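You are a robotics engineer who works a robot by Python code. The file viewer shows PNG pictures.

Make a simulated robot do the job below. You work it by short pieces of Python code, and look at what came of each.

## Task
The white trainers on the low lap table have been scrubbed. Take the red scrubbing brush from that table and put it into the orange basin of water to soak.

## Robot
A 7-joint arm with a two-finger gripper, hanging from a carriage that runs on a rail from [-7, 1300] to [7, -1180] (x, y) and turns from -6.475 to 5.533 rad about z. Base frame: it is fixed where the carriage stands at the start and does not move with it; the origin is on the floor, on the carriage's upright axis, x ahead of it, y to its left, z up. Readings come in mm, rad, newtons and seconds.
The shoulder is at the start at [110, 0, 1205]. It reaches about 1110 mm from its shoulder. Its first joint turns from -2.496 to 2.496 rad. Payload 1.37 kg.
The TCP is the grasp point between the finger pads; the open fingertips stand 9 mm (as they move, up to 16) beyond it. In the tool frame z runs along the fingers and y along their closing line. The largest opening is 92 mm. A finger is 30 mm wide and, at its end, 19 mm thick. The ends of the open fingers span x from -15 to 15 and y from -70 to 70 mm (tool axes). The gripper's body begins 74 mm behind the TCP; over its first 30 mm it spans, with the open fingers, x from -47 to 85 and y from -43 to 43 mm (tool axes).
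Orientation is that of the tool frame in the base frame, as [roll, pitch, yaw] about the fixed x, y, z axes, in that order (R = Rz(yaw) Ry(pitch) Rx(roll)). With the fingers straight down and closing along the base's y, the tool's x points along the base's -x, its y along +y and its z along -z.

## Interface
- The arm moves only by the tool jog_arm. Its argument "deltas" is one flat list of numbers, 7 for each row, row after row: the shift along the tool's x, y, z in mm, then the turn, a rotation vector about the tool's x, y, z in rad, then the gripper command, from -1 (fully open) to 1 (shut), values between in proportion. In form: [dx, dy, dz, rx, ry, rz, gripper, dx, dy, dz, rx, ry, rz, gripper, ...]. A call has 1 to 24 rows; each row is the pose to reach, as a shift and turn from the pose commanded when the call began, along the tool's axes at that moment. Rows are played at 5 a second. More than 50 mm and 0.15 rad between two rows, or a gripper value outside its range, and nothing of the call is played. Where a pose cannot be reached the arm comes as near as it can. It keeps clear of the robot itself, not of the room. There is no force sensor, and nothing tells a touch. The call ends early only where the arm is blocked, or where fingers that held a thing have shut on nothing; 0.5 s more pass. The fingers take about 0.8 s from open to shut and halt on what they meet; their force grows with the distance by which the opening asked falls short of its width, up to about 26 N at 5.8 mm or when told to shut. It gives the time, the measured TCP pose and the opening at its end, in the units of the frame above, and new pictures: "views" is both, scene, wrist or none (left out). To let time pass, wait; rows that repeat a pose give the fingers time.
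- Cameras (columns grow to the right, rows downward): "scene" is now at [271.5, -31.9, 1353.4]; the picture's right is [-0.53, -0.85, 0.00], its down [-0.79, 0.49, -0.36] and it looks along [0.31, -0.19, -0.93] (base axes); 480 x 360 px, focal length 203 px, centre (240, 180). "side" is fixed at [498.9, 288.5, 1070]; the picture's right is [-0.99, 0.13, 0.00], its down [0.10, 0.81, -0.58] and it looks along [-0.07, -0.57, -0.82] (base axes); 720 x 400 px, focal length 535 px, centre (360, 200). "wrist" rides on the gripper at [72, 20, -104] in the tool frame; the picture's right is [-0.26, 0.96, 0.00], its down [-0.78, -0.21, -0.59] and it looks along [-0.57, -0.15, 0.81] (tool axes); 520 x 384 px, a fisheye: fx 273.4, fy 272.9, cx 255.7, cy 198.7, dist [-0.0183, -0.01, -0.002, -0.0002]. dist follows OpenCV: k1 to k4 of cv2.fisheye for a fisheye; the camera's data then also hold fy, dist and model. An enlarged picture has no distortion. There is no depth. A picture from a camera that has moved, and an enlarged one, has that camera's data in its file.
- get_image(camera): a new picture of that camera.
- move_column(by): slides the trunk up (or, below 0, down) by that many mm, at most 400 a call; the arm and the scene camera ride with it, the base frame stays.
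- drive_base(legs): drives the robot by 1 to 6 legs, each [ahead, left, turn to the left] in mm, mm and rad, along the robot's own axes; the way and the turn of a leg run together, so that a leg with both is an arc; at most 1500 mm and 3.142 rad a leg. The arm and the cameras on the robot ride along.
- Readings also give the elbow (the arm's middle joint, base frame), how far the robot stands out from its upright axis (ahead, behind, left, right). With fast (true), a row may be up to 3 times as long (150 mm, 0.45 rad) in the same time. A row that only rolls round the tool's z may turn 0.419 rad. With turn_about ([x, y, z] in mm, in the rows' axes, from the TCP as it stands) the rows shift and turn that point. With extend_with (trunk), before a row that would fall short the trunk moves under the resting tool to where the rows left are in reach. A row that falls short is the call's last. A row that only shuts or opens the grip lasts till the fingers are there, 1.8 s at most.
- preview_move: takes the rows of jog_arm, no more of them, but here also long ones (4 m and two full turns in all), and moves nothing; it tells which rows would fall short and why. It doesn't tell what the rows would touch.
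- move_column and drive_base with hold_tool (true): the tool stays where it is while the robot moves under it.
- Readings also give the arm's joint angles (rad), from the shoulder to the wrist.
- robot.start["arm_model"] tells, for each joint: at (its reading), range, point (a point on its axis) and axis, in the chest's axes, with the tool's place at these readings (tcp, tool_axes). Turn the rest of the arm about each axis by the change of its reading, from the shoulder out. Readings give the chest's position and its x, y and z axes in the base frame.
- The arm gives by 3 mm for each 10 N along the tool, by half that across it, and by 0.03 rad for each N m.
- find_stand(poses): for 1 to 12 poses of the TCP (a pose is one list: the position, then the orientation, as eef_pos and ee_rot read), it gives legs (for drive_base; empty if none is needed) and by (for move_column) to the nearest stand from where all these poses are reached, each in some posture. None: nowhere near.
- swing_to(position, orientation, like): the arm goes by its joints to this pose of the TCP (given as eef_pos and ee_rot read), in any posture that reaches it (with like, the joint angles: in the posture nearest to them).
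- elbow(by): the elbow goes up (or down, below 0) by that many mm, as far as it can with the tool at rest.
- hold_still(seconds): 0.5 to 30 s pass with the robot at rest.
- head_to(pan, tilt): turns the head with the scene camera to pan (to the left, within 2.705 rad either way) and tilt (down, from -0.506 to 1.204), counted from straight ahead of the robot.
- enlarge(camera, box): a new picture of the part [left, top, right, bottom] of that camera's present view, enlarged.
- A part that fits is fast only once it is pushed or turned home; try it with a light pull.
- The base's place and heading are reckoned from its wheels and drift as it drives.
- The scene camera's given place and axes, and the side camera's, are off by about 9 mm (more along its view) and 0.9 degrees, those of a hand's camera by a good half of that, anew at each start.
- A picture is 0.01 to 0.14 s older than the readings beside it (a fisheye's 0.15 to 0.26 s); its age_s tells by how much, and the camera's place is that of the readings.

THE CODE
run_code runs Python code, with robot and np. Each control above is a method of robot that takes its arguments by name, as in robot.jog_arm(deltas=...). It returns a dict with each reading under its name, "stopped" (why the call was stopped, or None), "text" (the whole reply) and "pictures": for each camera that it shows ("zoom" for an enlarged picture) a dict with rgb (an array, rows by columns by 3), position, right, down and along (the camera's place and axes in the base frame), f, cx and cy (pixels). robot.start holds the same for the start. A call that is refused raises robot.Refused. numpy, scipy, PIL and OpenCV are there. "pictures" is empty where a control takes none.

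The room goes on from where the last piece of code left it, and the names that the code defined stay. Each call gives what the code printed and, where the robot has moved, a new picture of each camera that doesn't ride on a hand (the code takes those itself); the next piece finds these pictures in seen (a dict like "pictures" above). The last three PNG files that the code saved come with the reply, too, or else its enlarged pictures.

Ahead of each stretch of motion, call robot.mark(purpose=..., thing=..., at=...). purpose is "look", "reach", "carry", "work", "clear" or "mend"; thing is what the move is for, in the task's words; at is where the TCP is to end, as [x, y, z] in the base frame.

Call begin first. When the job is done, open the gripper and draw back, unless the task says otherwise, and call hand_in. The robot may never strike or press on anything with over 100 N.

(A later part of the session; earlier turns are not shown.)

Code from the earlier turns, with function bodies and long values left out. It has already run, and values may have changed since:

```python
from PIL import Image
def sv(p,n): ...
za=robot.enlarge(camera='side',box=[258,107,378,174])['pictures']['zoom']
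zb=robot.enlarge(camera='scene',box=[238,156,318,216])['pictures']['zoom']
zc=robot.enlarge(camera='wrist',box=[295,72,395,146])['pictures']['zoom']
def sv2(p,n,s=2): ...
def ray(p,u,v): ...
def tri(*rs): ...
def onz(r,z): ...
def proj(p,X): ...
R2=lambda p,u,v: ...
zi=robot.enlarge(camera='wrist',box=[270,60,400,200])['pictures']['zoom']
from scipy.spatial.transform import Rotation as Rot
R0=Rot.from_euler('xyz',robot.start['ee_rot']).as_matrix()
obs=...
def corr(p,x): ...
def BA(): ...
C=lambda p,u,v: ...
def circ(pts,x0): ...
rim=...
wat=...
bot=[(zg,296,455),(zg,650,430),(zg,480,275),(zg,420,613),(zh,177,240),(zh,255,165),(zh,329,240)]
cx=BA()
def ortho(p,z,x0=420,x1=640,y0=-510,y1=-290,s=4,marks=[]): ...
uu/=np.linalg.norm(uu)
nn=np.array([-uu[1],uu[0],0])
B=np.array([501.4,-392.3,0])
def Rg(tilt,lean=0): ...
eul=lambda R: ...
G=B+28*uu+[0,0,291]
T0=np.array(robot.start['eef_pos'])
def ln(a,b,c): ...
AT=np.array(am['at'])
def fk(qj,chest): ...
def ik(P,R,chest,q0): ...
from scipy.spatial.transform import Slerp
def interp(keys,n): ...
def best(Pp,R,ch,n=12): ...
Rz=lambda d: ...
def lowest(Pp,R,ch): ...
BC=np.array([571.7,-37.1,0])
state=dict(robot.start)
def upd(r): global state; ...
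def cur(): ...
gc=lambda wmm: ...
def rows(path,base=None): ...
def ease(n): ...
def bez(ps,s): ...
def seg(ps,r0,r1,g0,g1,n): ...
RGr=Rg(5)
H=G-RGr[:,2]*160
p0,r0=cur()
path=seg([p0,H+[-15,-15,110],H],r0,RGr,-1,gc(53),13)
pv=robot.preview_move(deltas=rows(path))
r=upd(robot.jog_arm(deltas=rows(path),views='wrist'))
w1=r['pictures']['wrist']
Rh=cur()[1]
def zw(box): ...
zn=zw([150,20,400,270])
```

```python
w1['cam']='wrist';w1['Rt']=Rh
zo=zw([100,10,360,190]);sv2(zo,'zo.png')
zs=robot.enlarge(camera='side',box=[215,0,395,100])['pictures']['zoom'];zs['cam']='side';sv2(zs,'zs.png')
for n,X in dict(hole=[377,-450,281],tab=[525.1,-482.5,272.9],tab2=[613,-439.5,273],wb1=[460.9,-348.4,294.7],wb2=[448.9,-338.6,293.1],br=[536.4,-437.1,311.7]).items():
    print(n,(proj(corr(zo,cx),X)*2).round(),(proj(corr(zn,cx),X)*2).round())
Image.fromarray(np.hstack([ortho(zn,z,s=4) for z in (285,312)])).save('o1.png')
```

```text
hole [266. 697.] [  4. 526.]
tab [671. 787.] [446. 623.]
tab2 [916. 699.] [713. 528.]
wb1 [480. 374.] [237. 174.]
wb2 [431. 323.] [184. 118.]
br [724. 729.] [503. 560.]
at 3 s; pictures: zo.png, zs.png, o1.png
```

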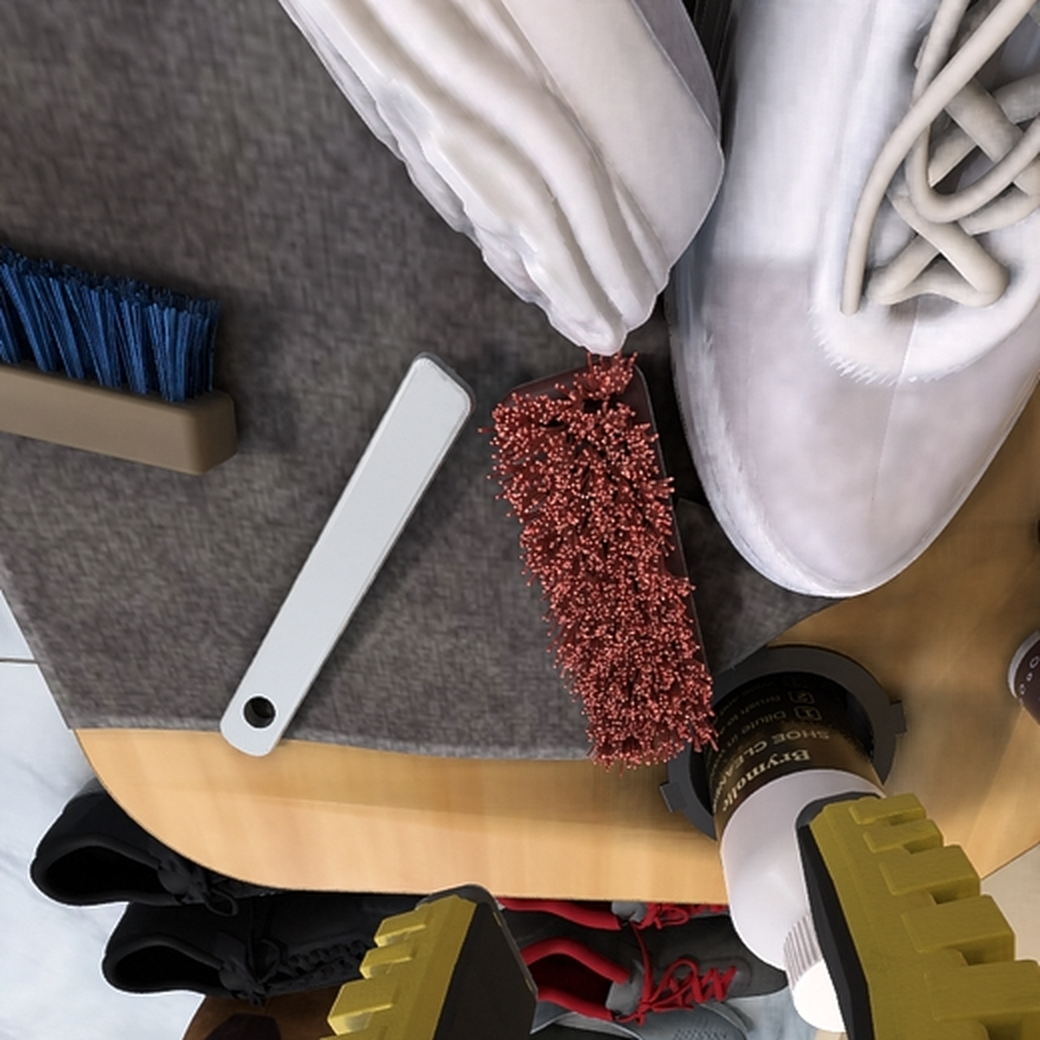

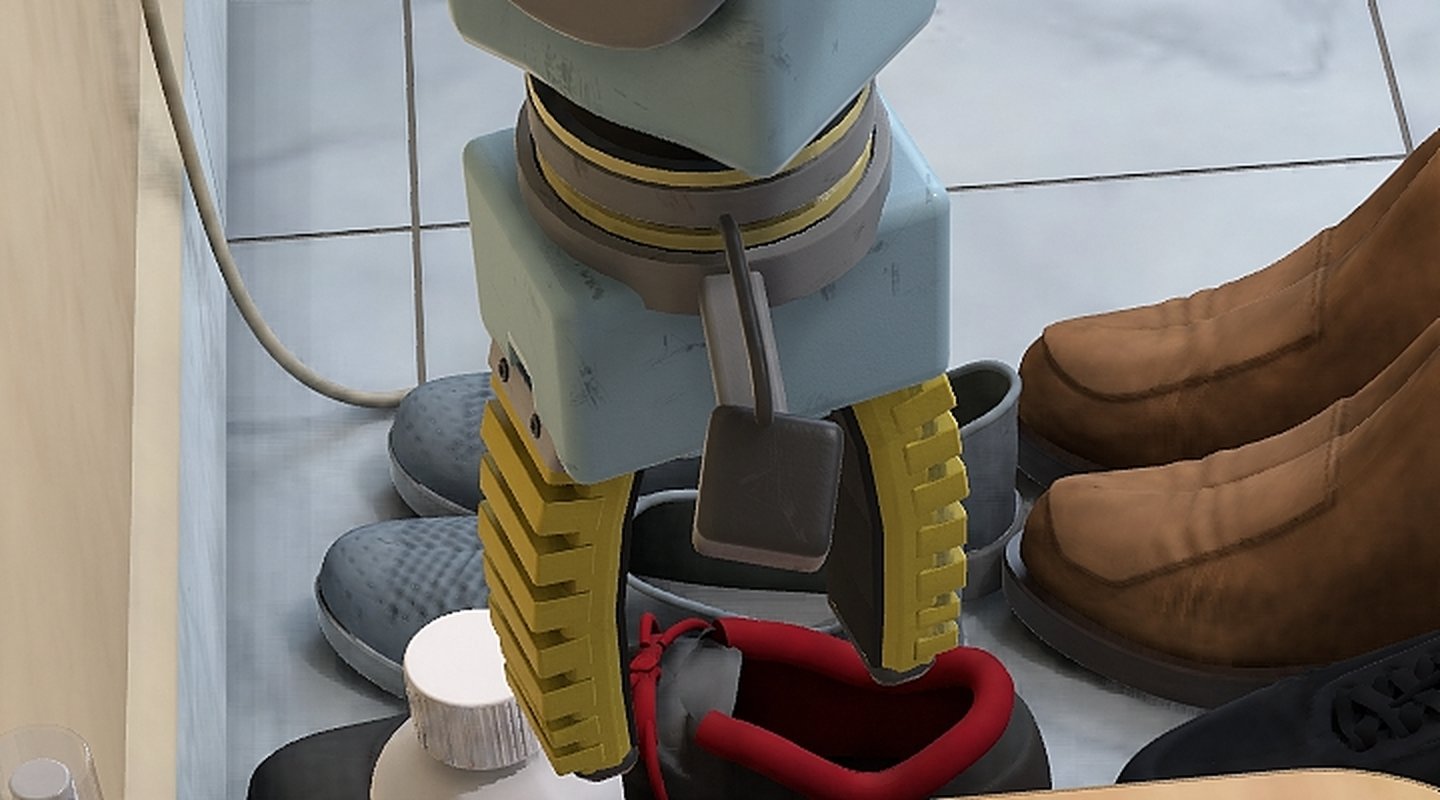

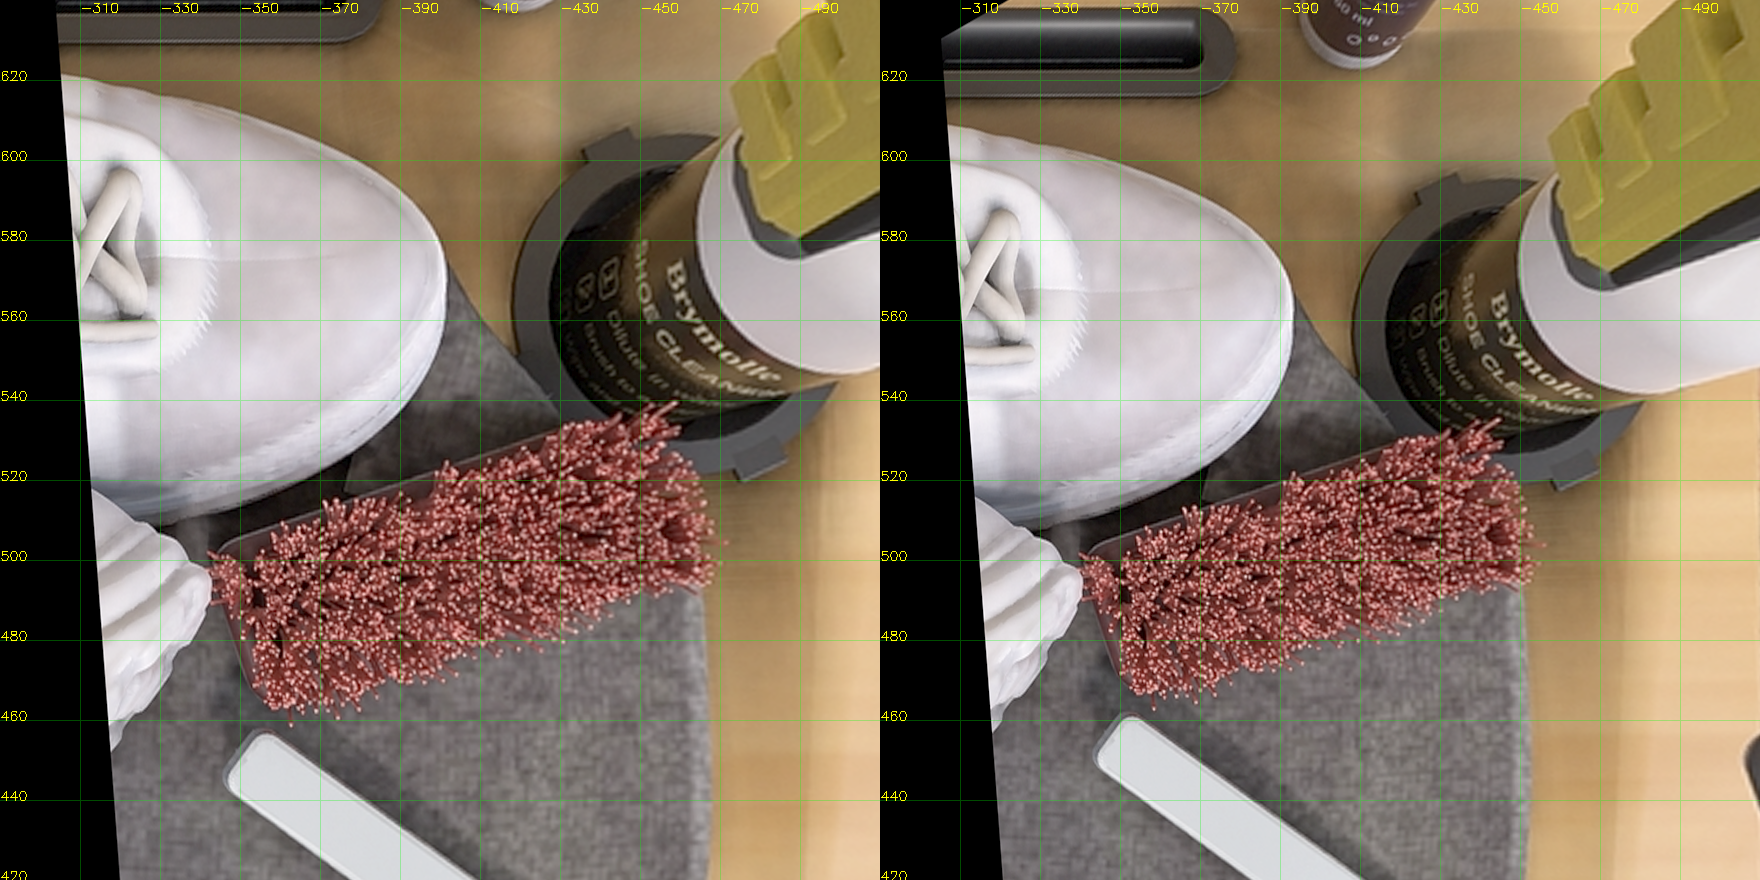

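```python
obs['hole'].append((zo,260,712));obs['tab'].append((zn,439,635));obs['tab2'].append((zn,701,548))
obs['wb1'].append((zo,470,400));obs['wb2'].append((zo,420,359));obs['matc'].append((zo,75,729))
obs['br']=[(zn,494,584),(za,475,200),(zb,460,237),(zc,265,842)]
obs['f-']=[(zs,886,668),(zn,232,751)];obs['f+']=[(zs,631,752),(zn,598,668)]
obs['spray'].append((w1,893,390))
cx=BA()
Ph,Rh=cur()
tl=lambda X:(Rh.T@(X-Ph)).round(1)
for n in('f-','f+'): print(n,tl(tri(*[C(*o) for o in obs[n]])[0]))
def onplane(r,p,n): o,d=r;return o+d*((p-o)@n)/(d@n)
for uv in[(598,668),(710,632),(735,660),(770,695),(795,743),(842,813),(877,900)]:
    print(uv,tl(onplane(C(zn,*uv),Ph+14*Rh[:,0],Rh[:,0])))
print('rim',circ(rim,[560,-50,340,80]));print('water',circ(wat,[560,-50,300,80]));print('bottom',circ(bot,[560,-50,300,80]))
def foot(ug,o1,o2,hw=15):
    return [[tuple((B+uu*(ug+a)+nn*s*b)[:2]) for a,b in((-hw,o1),(hw,o1),(hw,o2),(-hw,o2))] for s in(1,-1)]
bo=lambda:[[tuple((B+uu*a+nn*b)[:2]) for a,b in((-53.5,-19.5),(53.5,-19.5),(53.5,19.5),(-53.5,19.5))]]
cap=tri(*[C(*o) for o in obs['cap']])[0]
bt=[[(cap[0]+29.5*np.cos(a),cap[1]+29.5*np.sin(a)) for a in np.linspace(0,6.28,40)]]
Image.fromarray(np.hstack([ortho(zn,z,s=4,marks=foot(28,26.5,47)+bo()+bt) for z in (285,310)])).save('o1.png')
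Image.fromarray(np.hstack([ortho(p,285,s=4,marks=foot(28,26.5,47)+bo()+bt) for p in (zi,zb)])).save('o2.png')
```

```text
[[ 3.3990e-01 -2.2530e+00  1.9733e+00 -2.4000e-03  7.6000e-03  1.2300e-02]
 [ 2.4624e+00 -2.0868e+00  1.9280e-01 -2.0000e-03 -2.9000e-03 -1.5200e-02]
 [ 6.7197e+00 -2.2850e-01  4.5650e-01  2.4000e-03 -2.4000e-03 -5.0000e-04]]
hole (array([ 372., -451.,  283.]), [0.1, 0.3, 0.5, 0.8])
cap (array([ 564.2, -463.1,  400.6]), [0.2, 0.3, 0.3])
spray (array([ 658.2, -419.2,  414.2]), [0.1, 0.3, 0.1])
matc (array([ 297.2, -465.8,  273.9]), [0.2, 0.3, 0.2, 0.3])
matc2 (array([294.3, -83. , 273.8]), [0.2, 0.4, 0.5])
tab (array([ 520.3, -484. ,  272.9]), [0.8, 0.2, 0.7])
tab2 (array([ 608. , -442.1,  273.8]), [0.1, 0.4, 0.4])
wb1 (array([ 455.9, -350. ,  296.5]), [0.2, 0.3, 0.5])
wb2 (array([ 443.7, -340.8,  295.8]), [0.8, 0.2, 0.8])
knot (array([507.2,  22.3, 267.6]), [0.1, 0.1])
lace (array([ 437.1, -125.4,  276.1]), [0.0, 0.0])
mat3 (array([ 497. , -465.7,  270.6]), [0.4, 0.4])
purp (array([ 321.1, -146.3,  358.6]), [0.6, 0.6])
br (array([ 531.4, -439. ,  313.3]), [0.8, 0.2, 1.3, 0.4])
f- (array([ 474.1, -403.4,  442.5]), [0.3, 0.3])
f+ (array([ 529. , -384.5,  442.2]), [0.2, 0.2])
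f- [ 13.1 -30.8   7.7]
f+ [12.8 27.3  8.1]
(598, 668) [14.  27.2  5.8]
(710, 632) [14.  43.9  8.5]
(735, 660) [14.  44.9 -0.3]
(770, 695) [ 14.   46.3 -10.2]
(795, 743) [ 14.   45.8 -20.8]
(842, 813) [ 14.   46.1 -33.8]
(877, 900) [ 14.   44.5 -46.1]
rim (array([567.6, -39.4, 335.2,  83.2]), array([-0.6, -0.6,  0.9,  1.9,  2.5,  0.1,  0.3, -0.7, -0.3, -1.4, -1. ,
       -0.3, -0.3, -0.9,  0.3]))
water (array([567.7, -39.6, 303. ,  64.5]), array([-0.4, -0. , -0.4,  0.5,  1.6, -0.2, -1. , -0. ,  0. ]))
bottom (array([566.4, -40.9, 281.6,  51.2]), array([ 0.2, -0.4,  0.9,  0.7, -0.4, -0.8, -0.2]))
at 3 s; pictures: o1.png, o2.png
```

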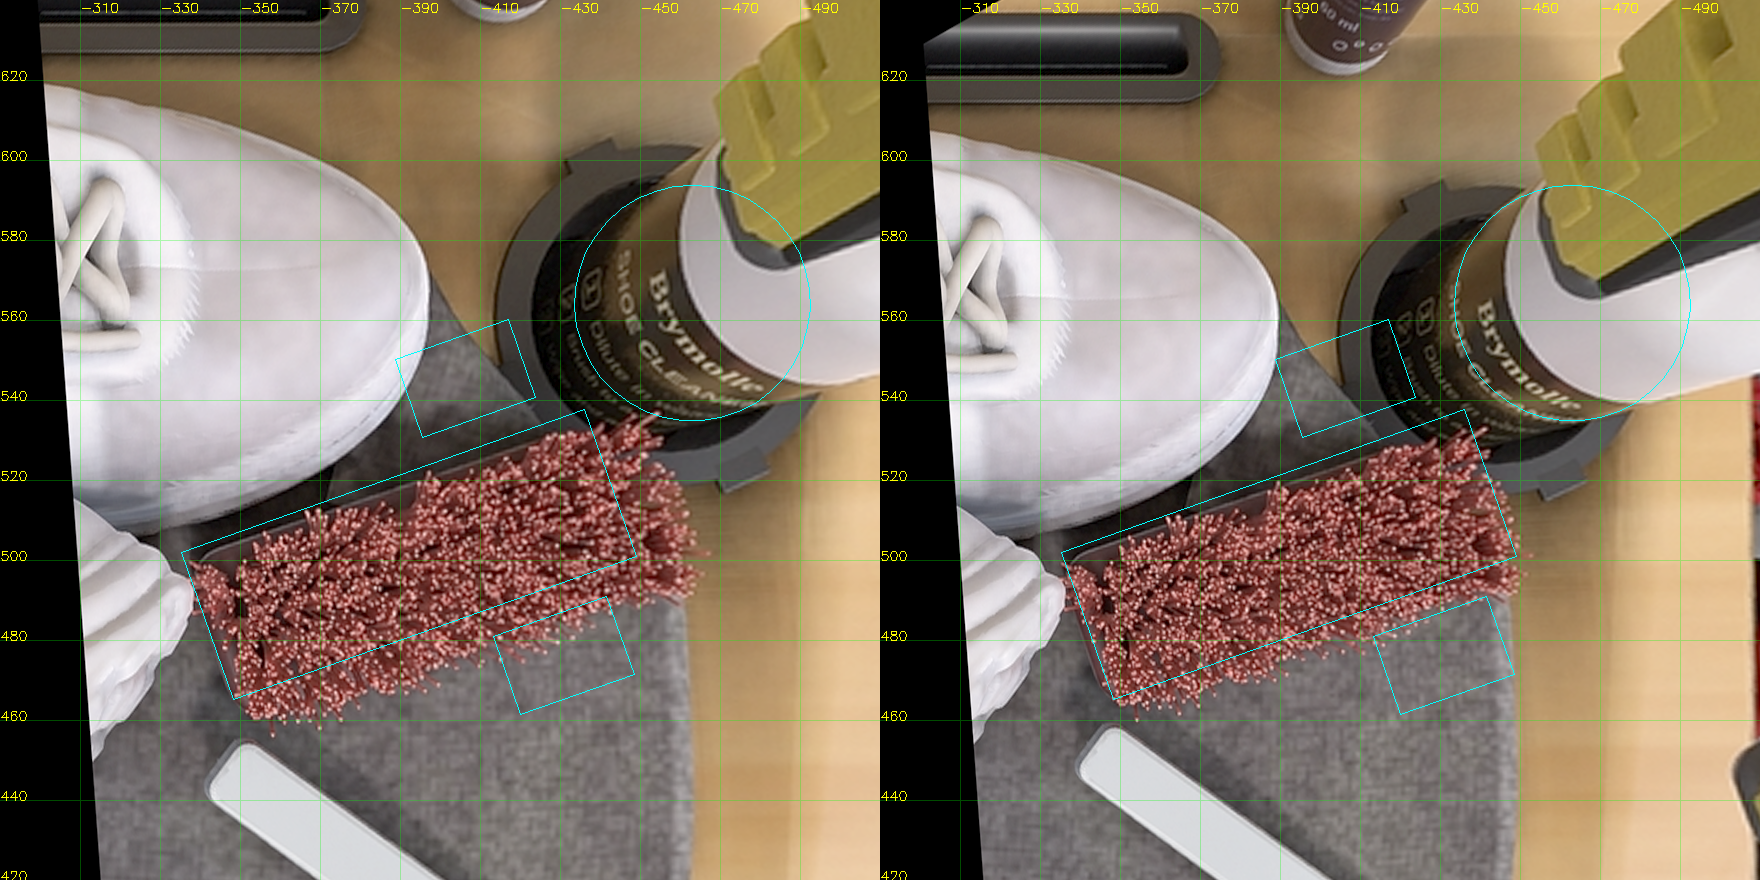

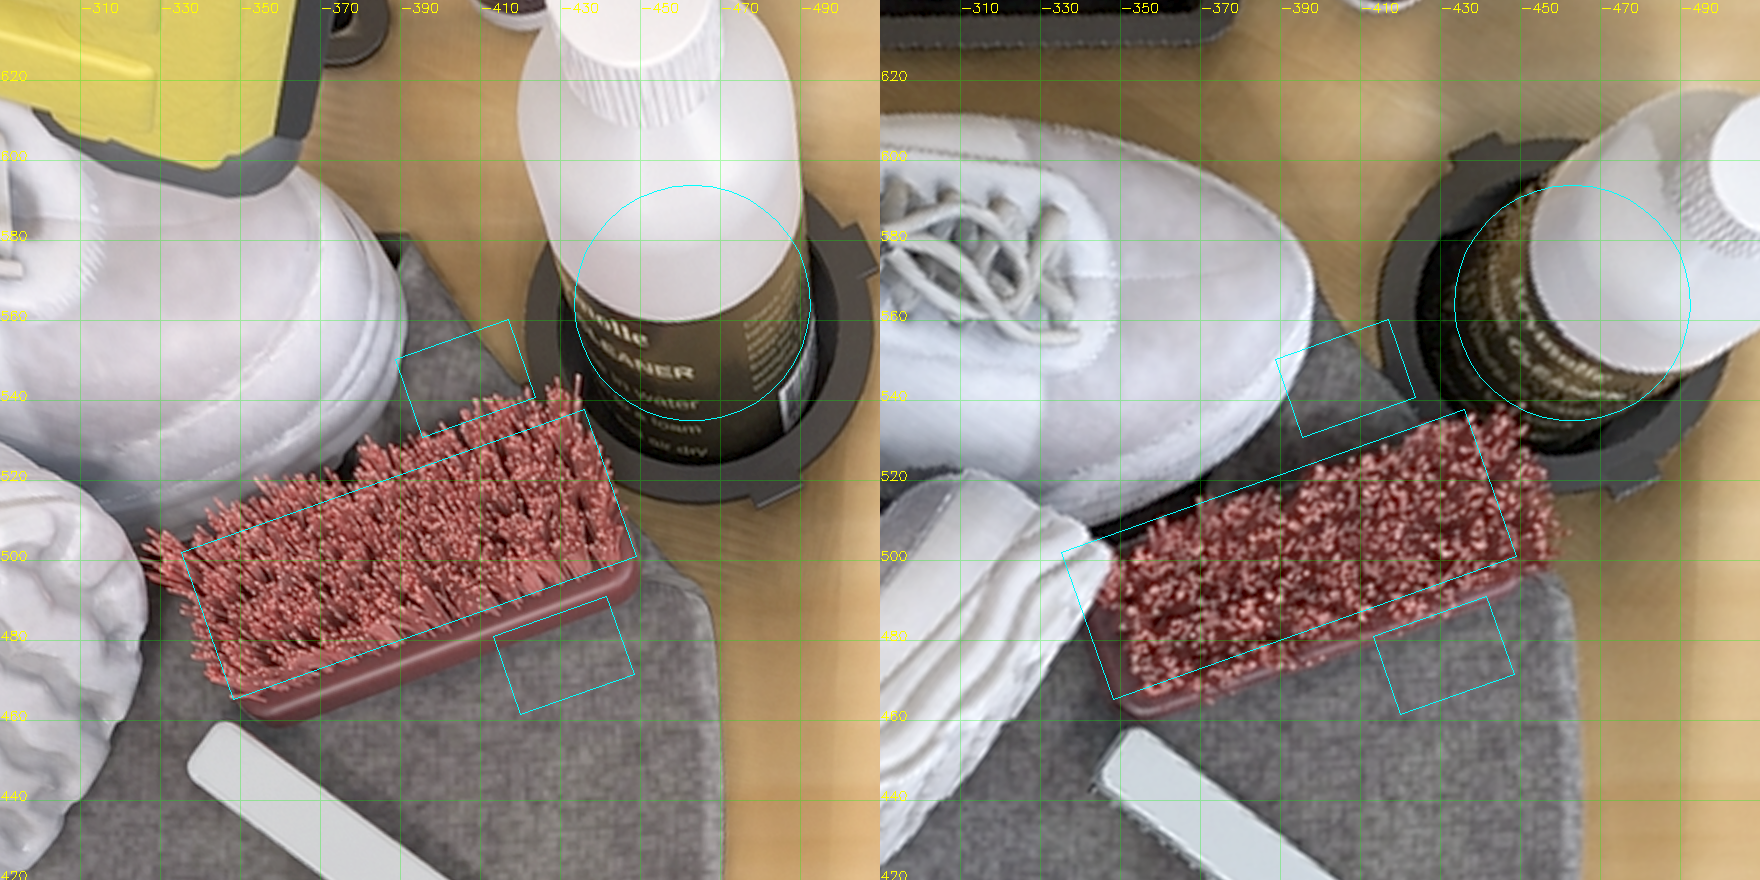

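```python
B=np.array([496.4,-394,0])
robot.mark(purpose='reach',thing='red scrubbing brush',at=[float(v) for v in Ph])
r=upd(robot.drive_base(legs=[[1.5,-270,0]],hold_tool=True))
print(r['text'])
zp=zw([150,20,400,270])
zt=robot.enlarge(camera='side',box=[215,0,395,100])['pictures']['zoom'];zt['cam']='side';sv2(zt,'zs.png')
sv2(zp,'zp.png')
Image.fromarray(np.hstack([ortho(p,288,s=4,marks=foot(33,26.5,47)+bo()+bt) for p in (zn,zp)])).save('o1.png')
```

```text
{'stopped': None, 'clock': 9.4, 'eef_pos': [507.7, -405.0, 451.2], 'ee_rot': [3.138, 0.086, 1.913], 'gripper_width': 52.9, 'joint angles': [0.04, 0.016, 0.311, 0.456, 0.56, -0.6, 1.323], 'elbow': [273.0, -407.3, 709.5], 'trunk travel left (down, up)': [-38.0, 543.0], 'robot x, y, heading': [-2.3, -273.9, 0.004]}
clock: 9.4
eef_pos: [507.7, -405.0, 451.2]
ee_rot: [3.138, 0.086, 1.913]
gripper_width: 52.9
joint angles: [0.04, 0.016, 0.311, 0.456, 0.56, -0.6, 1.323]
elbow: [273.0, -407.3, 709.5]
trunk travel left (down, up): [-38.0, 543.0]
robot x, y, heading: [-2.3, -273.9, 0.004]
stands out: [557.0, 140.0, 100.0, 207.0]
chest position: [1.7, -272.7, 1120.2]
chest axes: [[1.0, 0.0046, 0.0], [-0.0046, 1.0, 0.0002], [0.0, -0.0002, 1.0]]
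head pan, tilt: [-0.555, 1.201]
at 9 s; pictures: scene, side, zs.png, zp.png, o1.png
```

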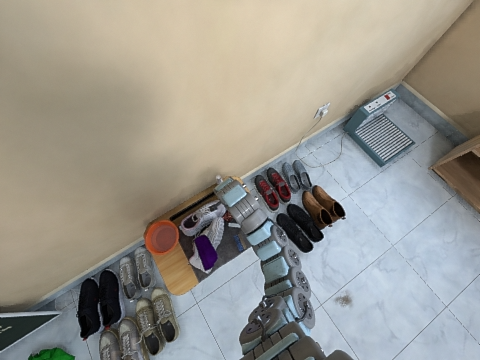

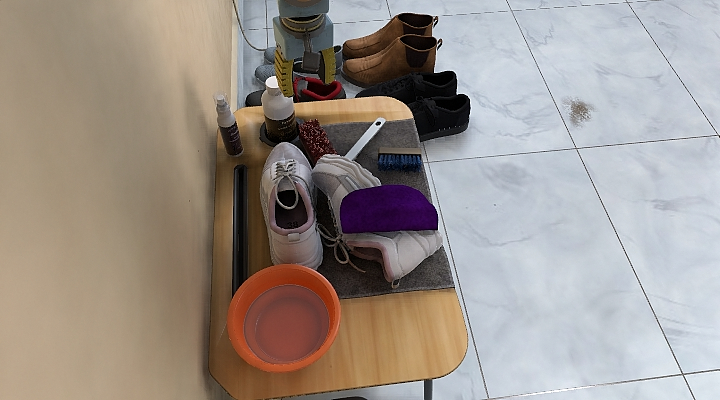

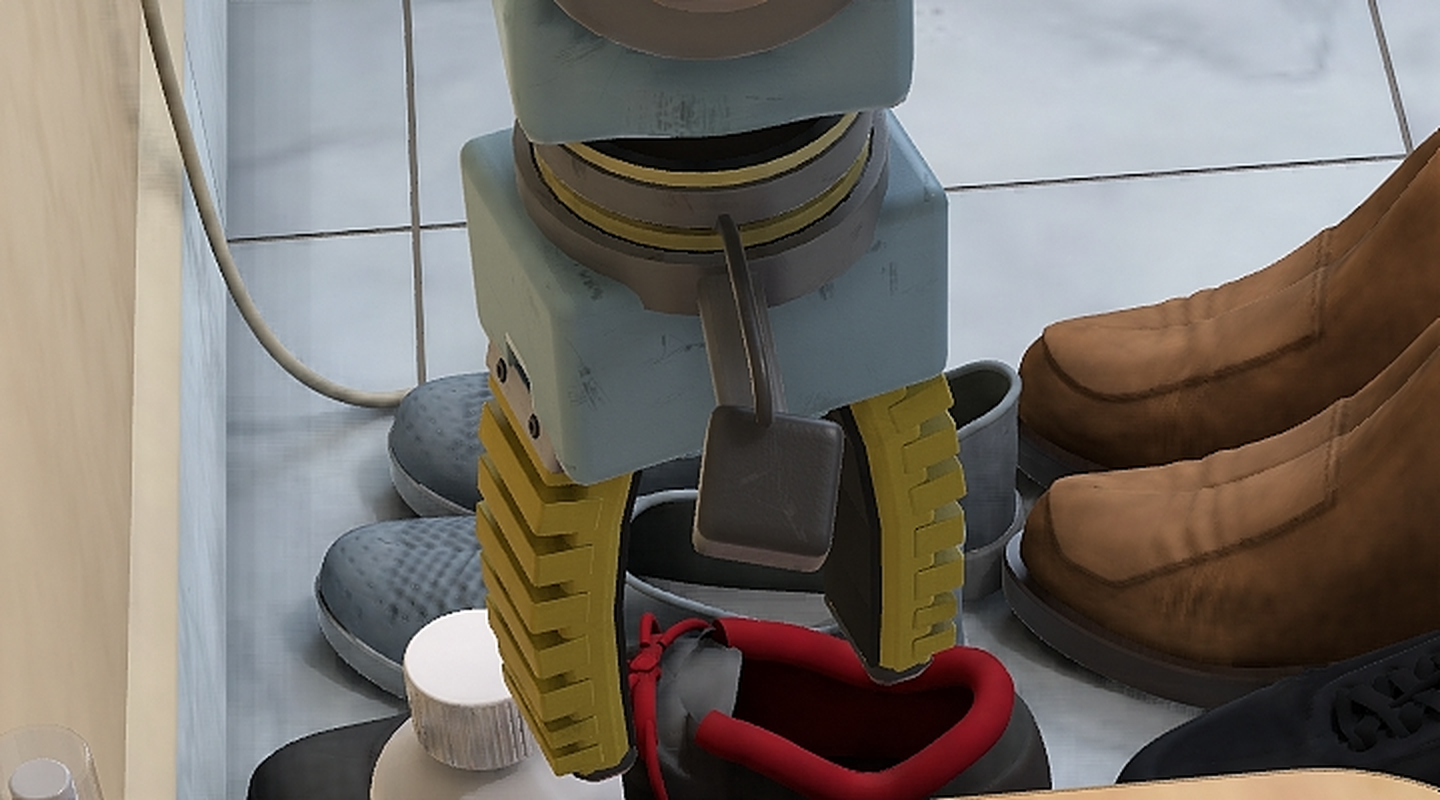

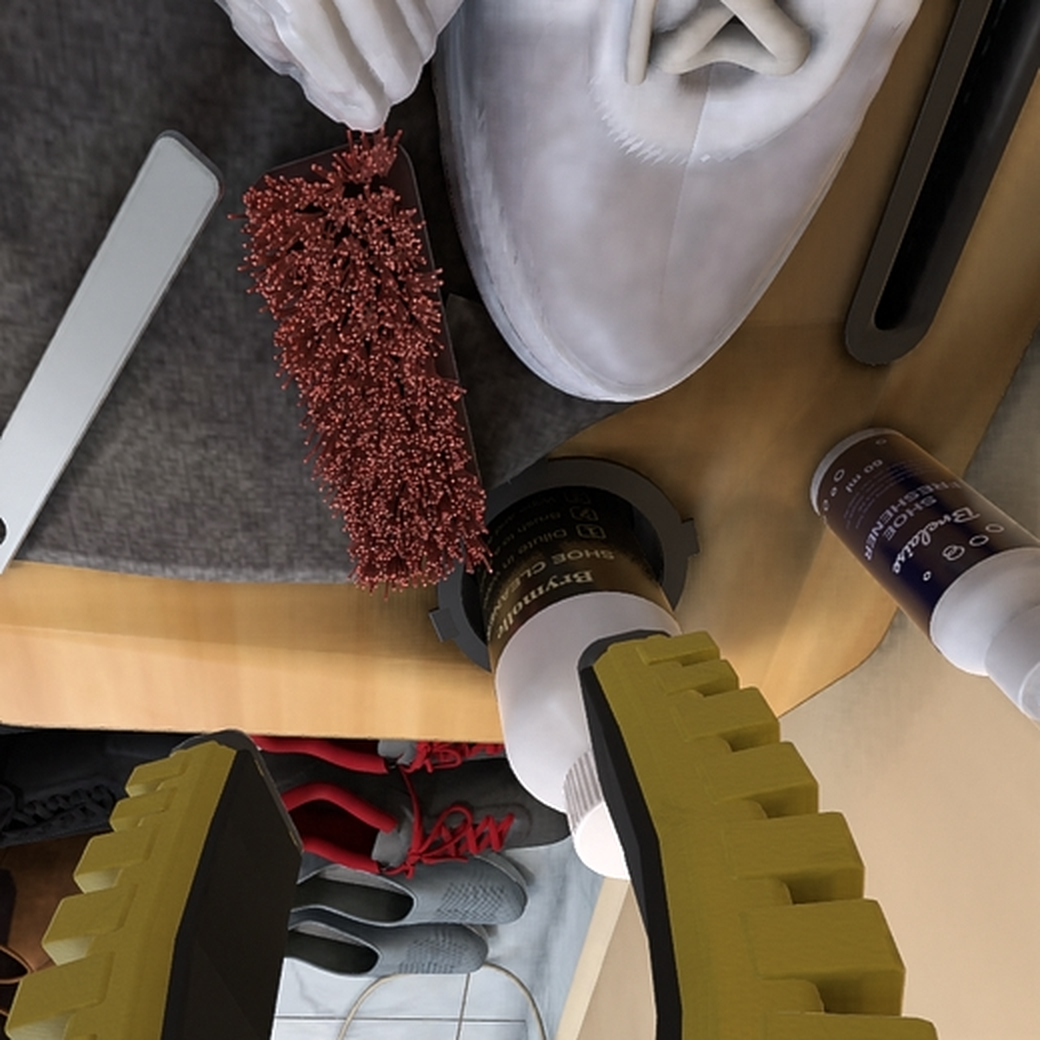

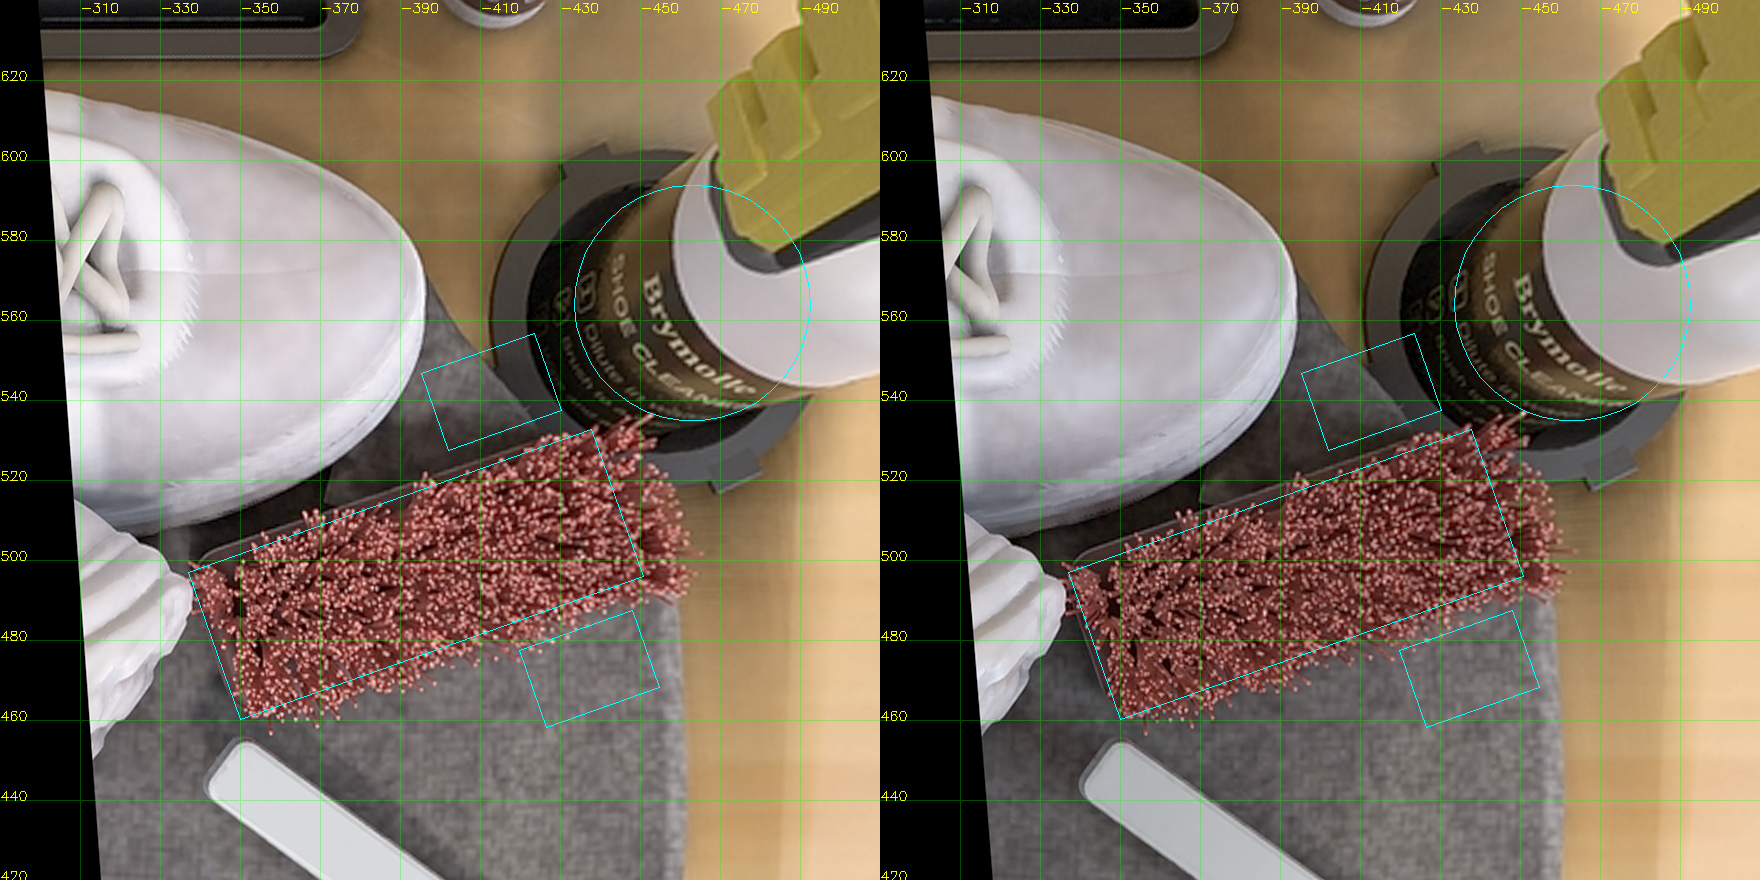

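```python
G=B+32*uu+2.2*nn+[0,0,292]
p0,r0=cur()
path=seg([p0,G-RGr[:,2]*85,G-RGr[:,2]*30,G],r0,RGr,gc(53),gc(53),12)
pv=robot.preview_move(deltas=rows(path));print(G,pv['text'])
if 'every row' in pv['text']:
    robot.mark(purpose='reach',thing='red scrubbing brush',at=[float(v) for v in G])
    r=upd(robot.jog_arm(deltas=rows(path),views='wrist'))
    sv2(r['pictures']['wrist'],'w1.png')
    zt=robot.enlarge(camera='side',box=[215,70,395,170])['pictures']['zoom'];zt['cam']='side';sv2(zt,'zs.png')
    zu=robot.enlarge(camera='scene',box=[190,175,270,235])['pictures']['zoom'];sv2(zu,'zu.png')
```

```text
[ 509.15746615 -423.42935707  292.        ] every row is in reach
{'stopped': None, 'clock': 12.2, 'eef_pos': [509.1, -424.3, 290.2], 'ee_rot': [3.141, 0.085, 1.912], 'gripper_width': 52.9, 'joint angles': [-0.164, 0.07, 0.244, 0.229, 0.433, -0.387, 1.119], 'elbow': [307.2, -373.4, 657.8], 'trunk travel left (down, up)': [-38.0, 543.0], 'robot x, y, heading': [-2.3, -274.0, 0.004]}
at 12 s; pictures: scene, side, w1.png, zs.png, zu.png
```

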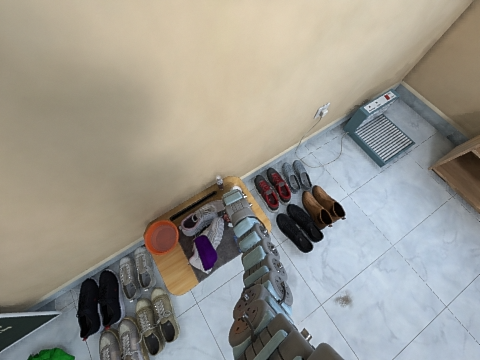

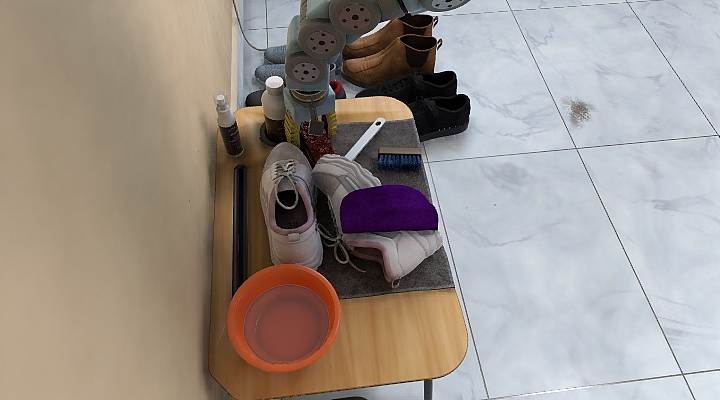

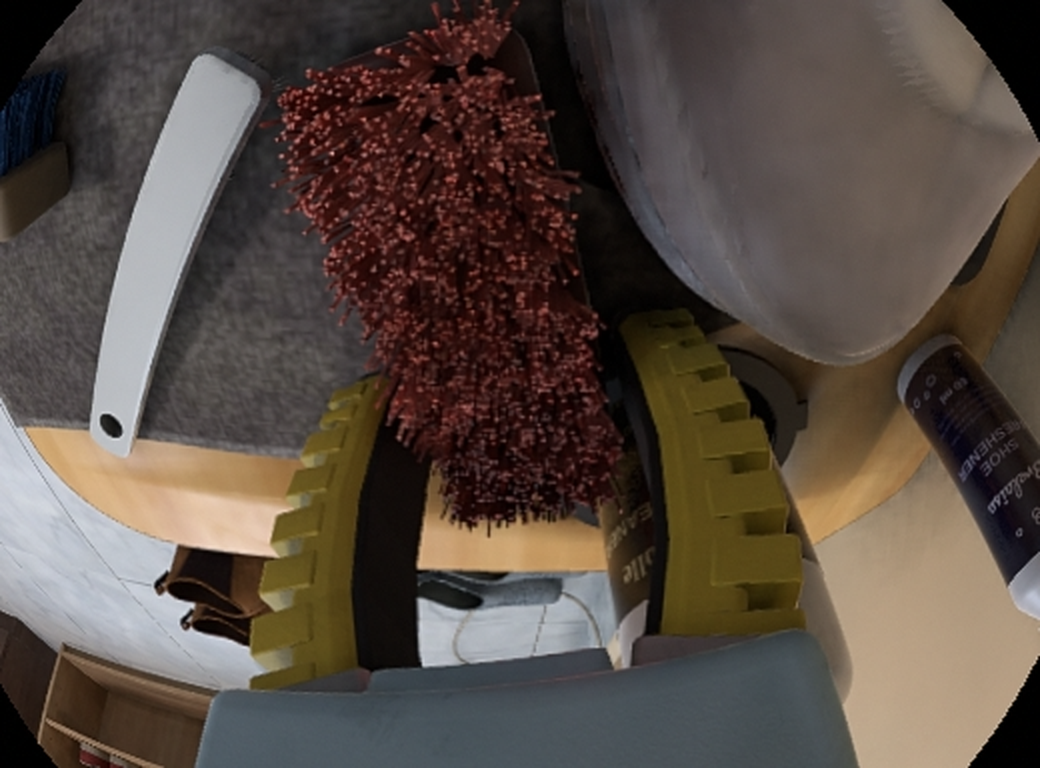

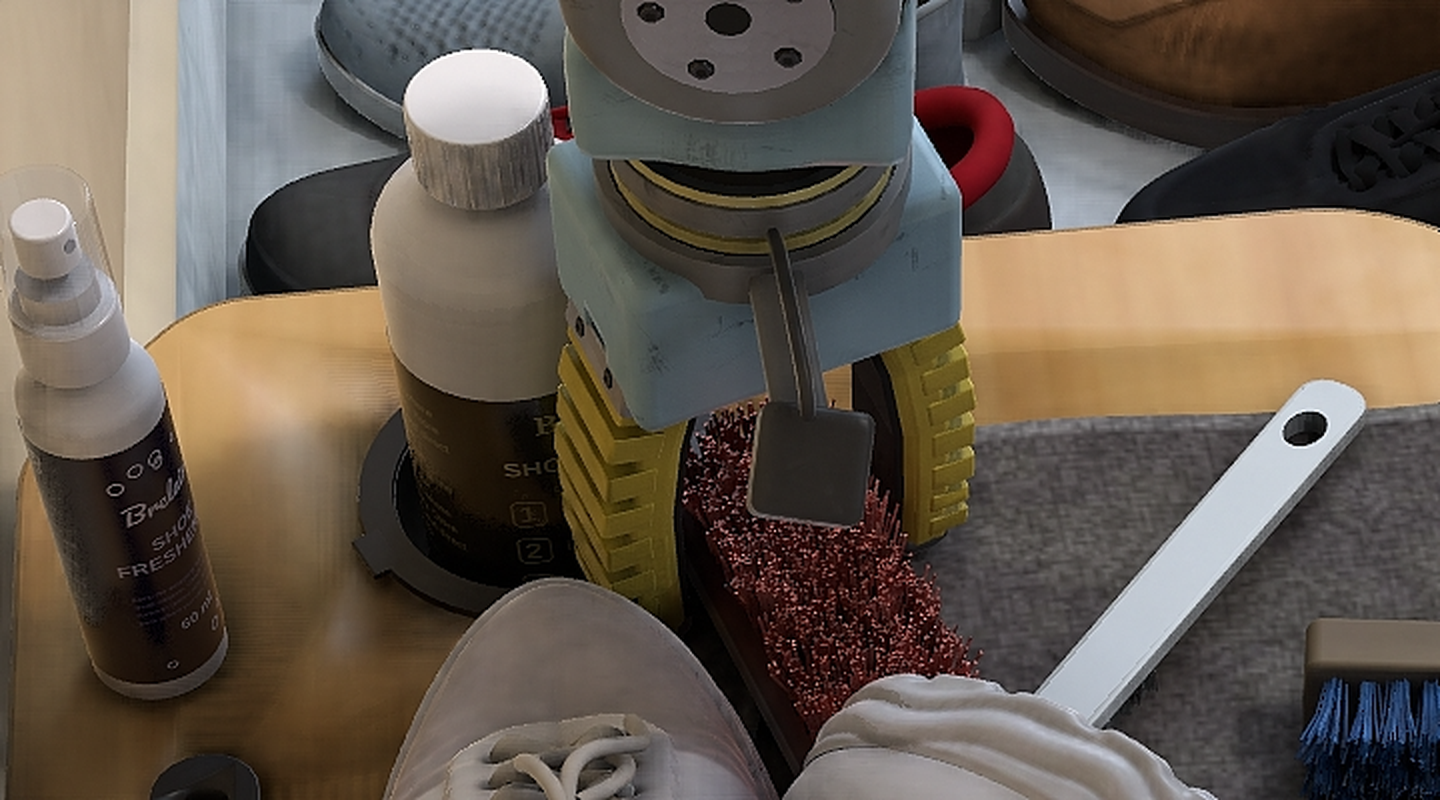

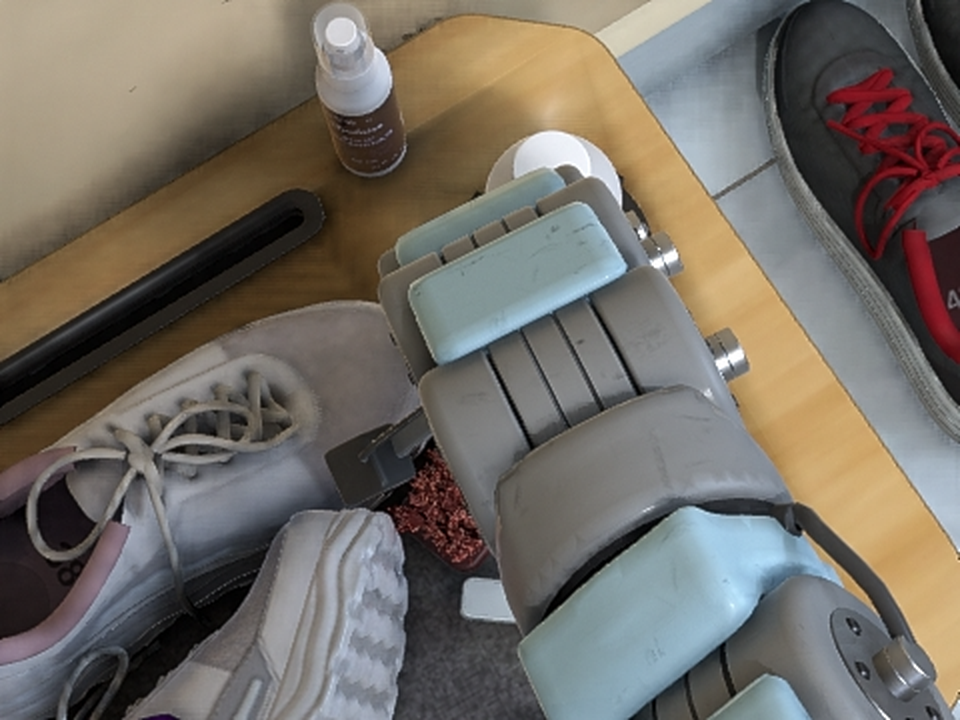

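```python
r=upd(robot.jog_arm(deltas=[0,0,0,0,0,0,1],views='wrist'))
sv2(r['pictures']['wrist'],'w1.png')
zt=robot.enlarge(camera='side',box=[215,70,395,170])['pictures']['zoom'];zt['cam']='side';sv2(zt,'zs.png')
```

```text
{'stopped': None, 'clock': 13.2, 'eef_pos': [508.0, -424.4, 291.0], 'ee_rot': [-3.14, 0.085, 1.915], 'gripper_width': 39.2, 'joint angles': [-0.166, 0.07, 0.244, 0.23, 0.431, -0.389, 1.119], 'elbow': [307.2, -373.4, 657.8], 'trunk travel left (down, up)': [-38.0, 543.0], 'robot x, y, heading': [-2.3, -274.0, 0.004]}
at 13 s; pictures: scene, side, w1.png, zs.png
```

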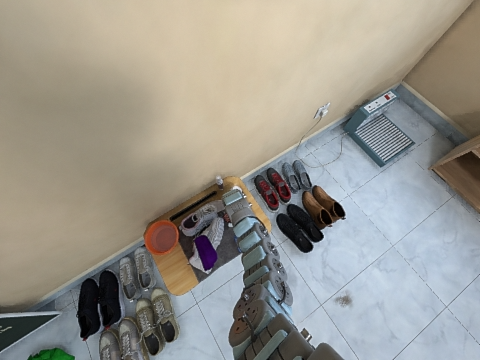

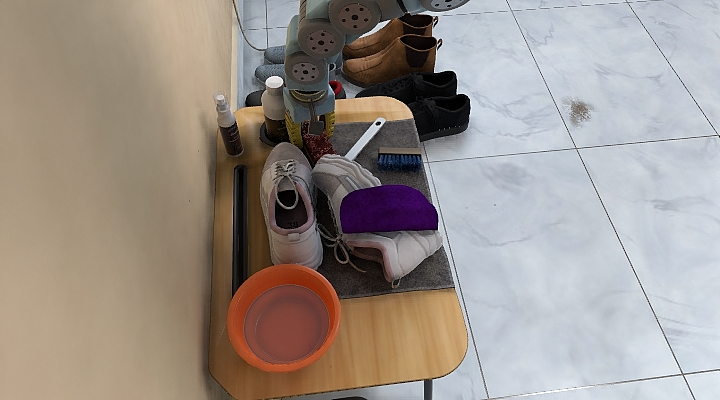

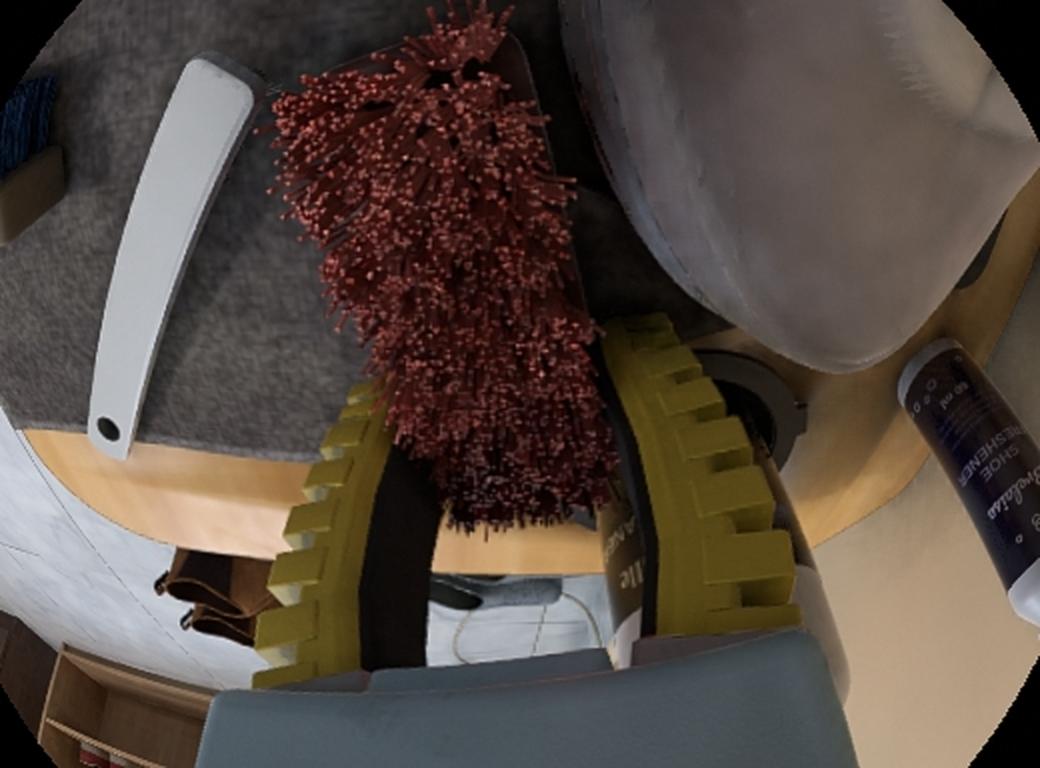

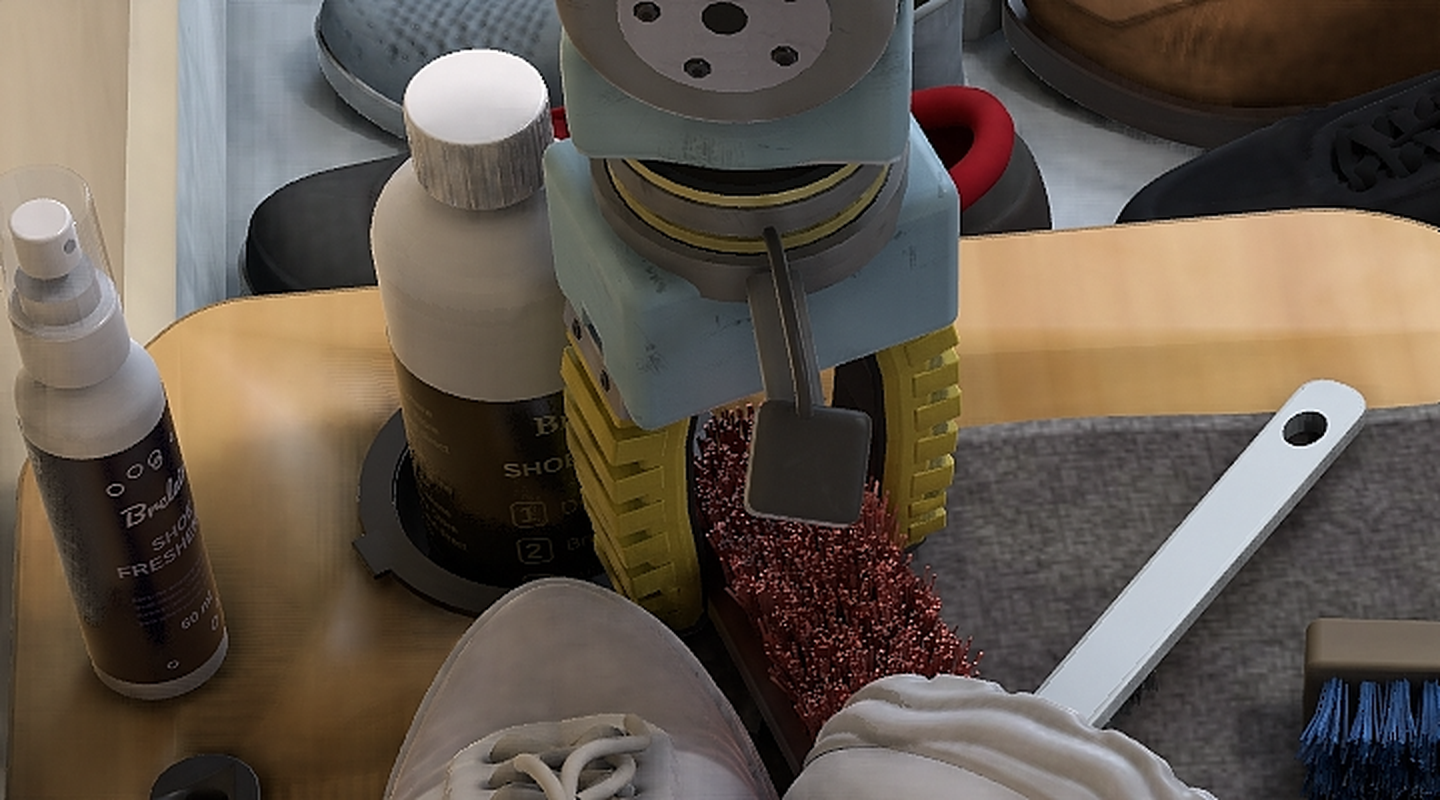

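```python
Pg,Rgr=cur()
BC=np.array([567.6,-39.6,0])
for cy in(-100,-50):
    ch=np.array([0.5,cy,1083])
    print(cy,[(y,t,lowest(BC+Rz(y)@uu*30,Rz(y)@Rg(t),ch)) for y,t in((0,5),(-20,5),(-20,-3),(-40,5),(-40,-3))])
zv=robot.enlarge(camera='scene',box=[125,208,205,268])['pictures']['zoom'];zv['cam']='scene';sv2(zv,'zv.png')
zx=robot.enlarge(camera='side',box=[180,258,390,375])['pictures']['zoom'];zx['cam']='side';sv2(zx,'zx.png')
```

```text
-100 [(0, 5, 304), (-20, 5, 300), (-20, -3, 298), (-40, 5, 296), (-40, -3, 286)]
-50 [(0, 5, 301), (-20, 5, 298), (-20, -3, 299), (-40, 5, 294), (-40, -3, 286)]
at 13 s; pictures: zv.png, zx.png
```

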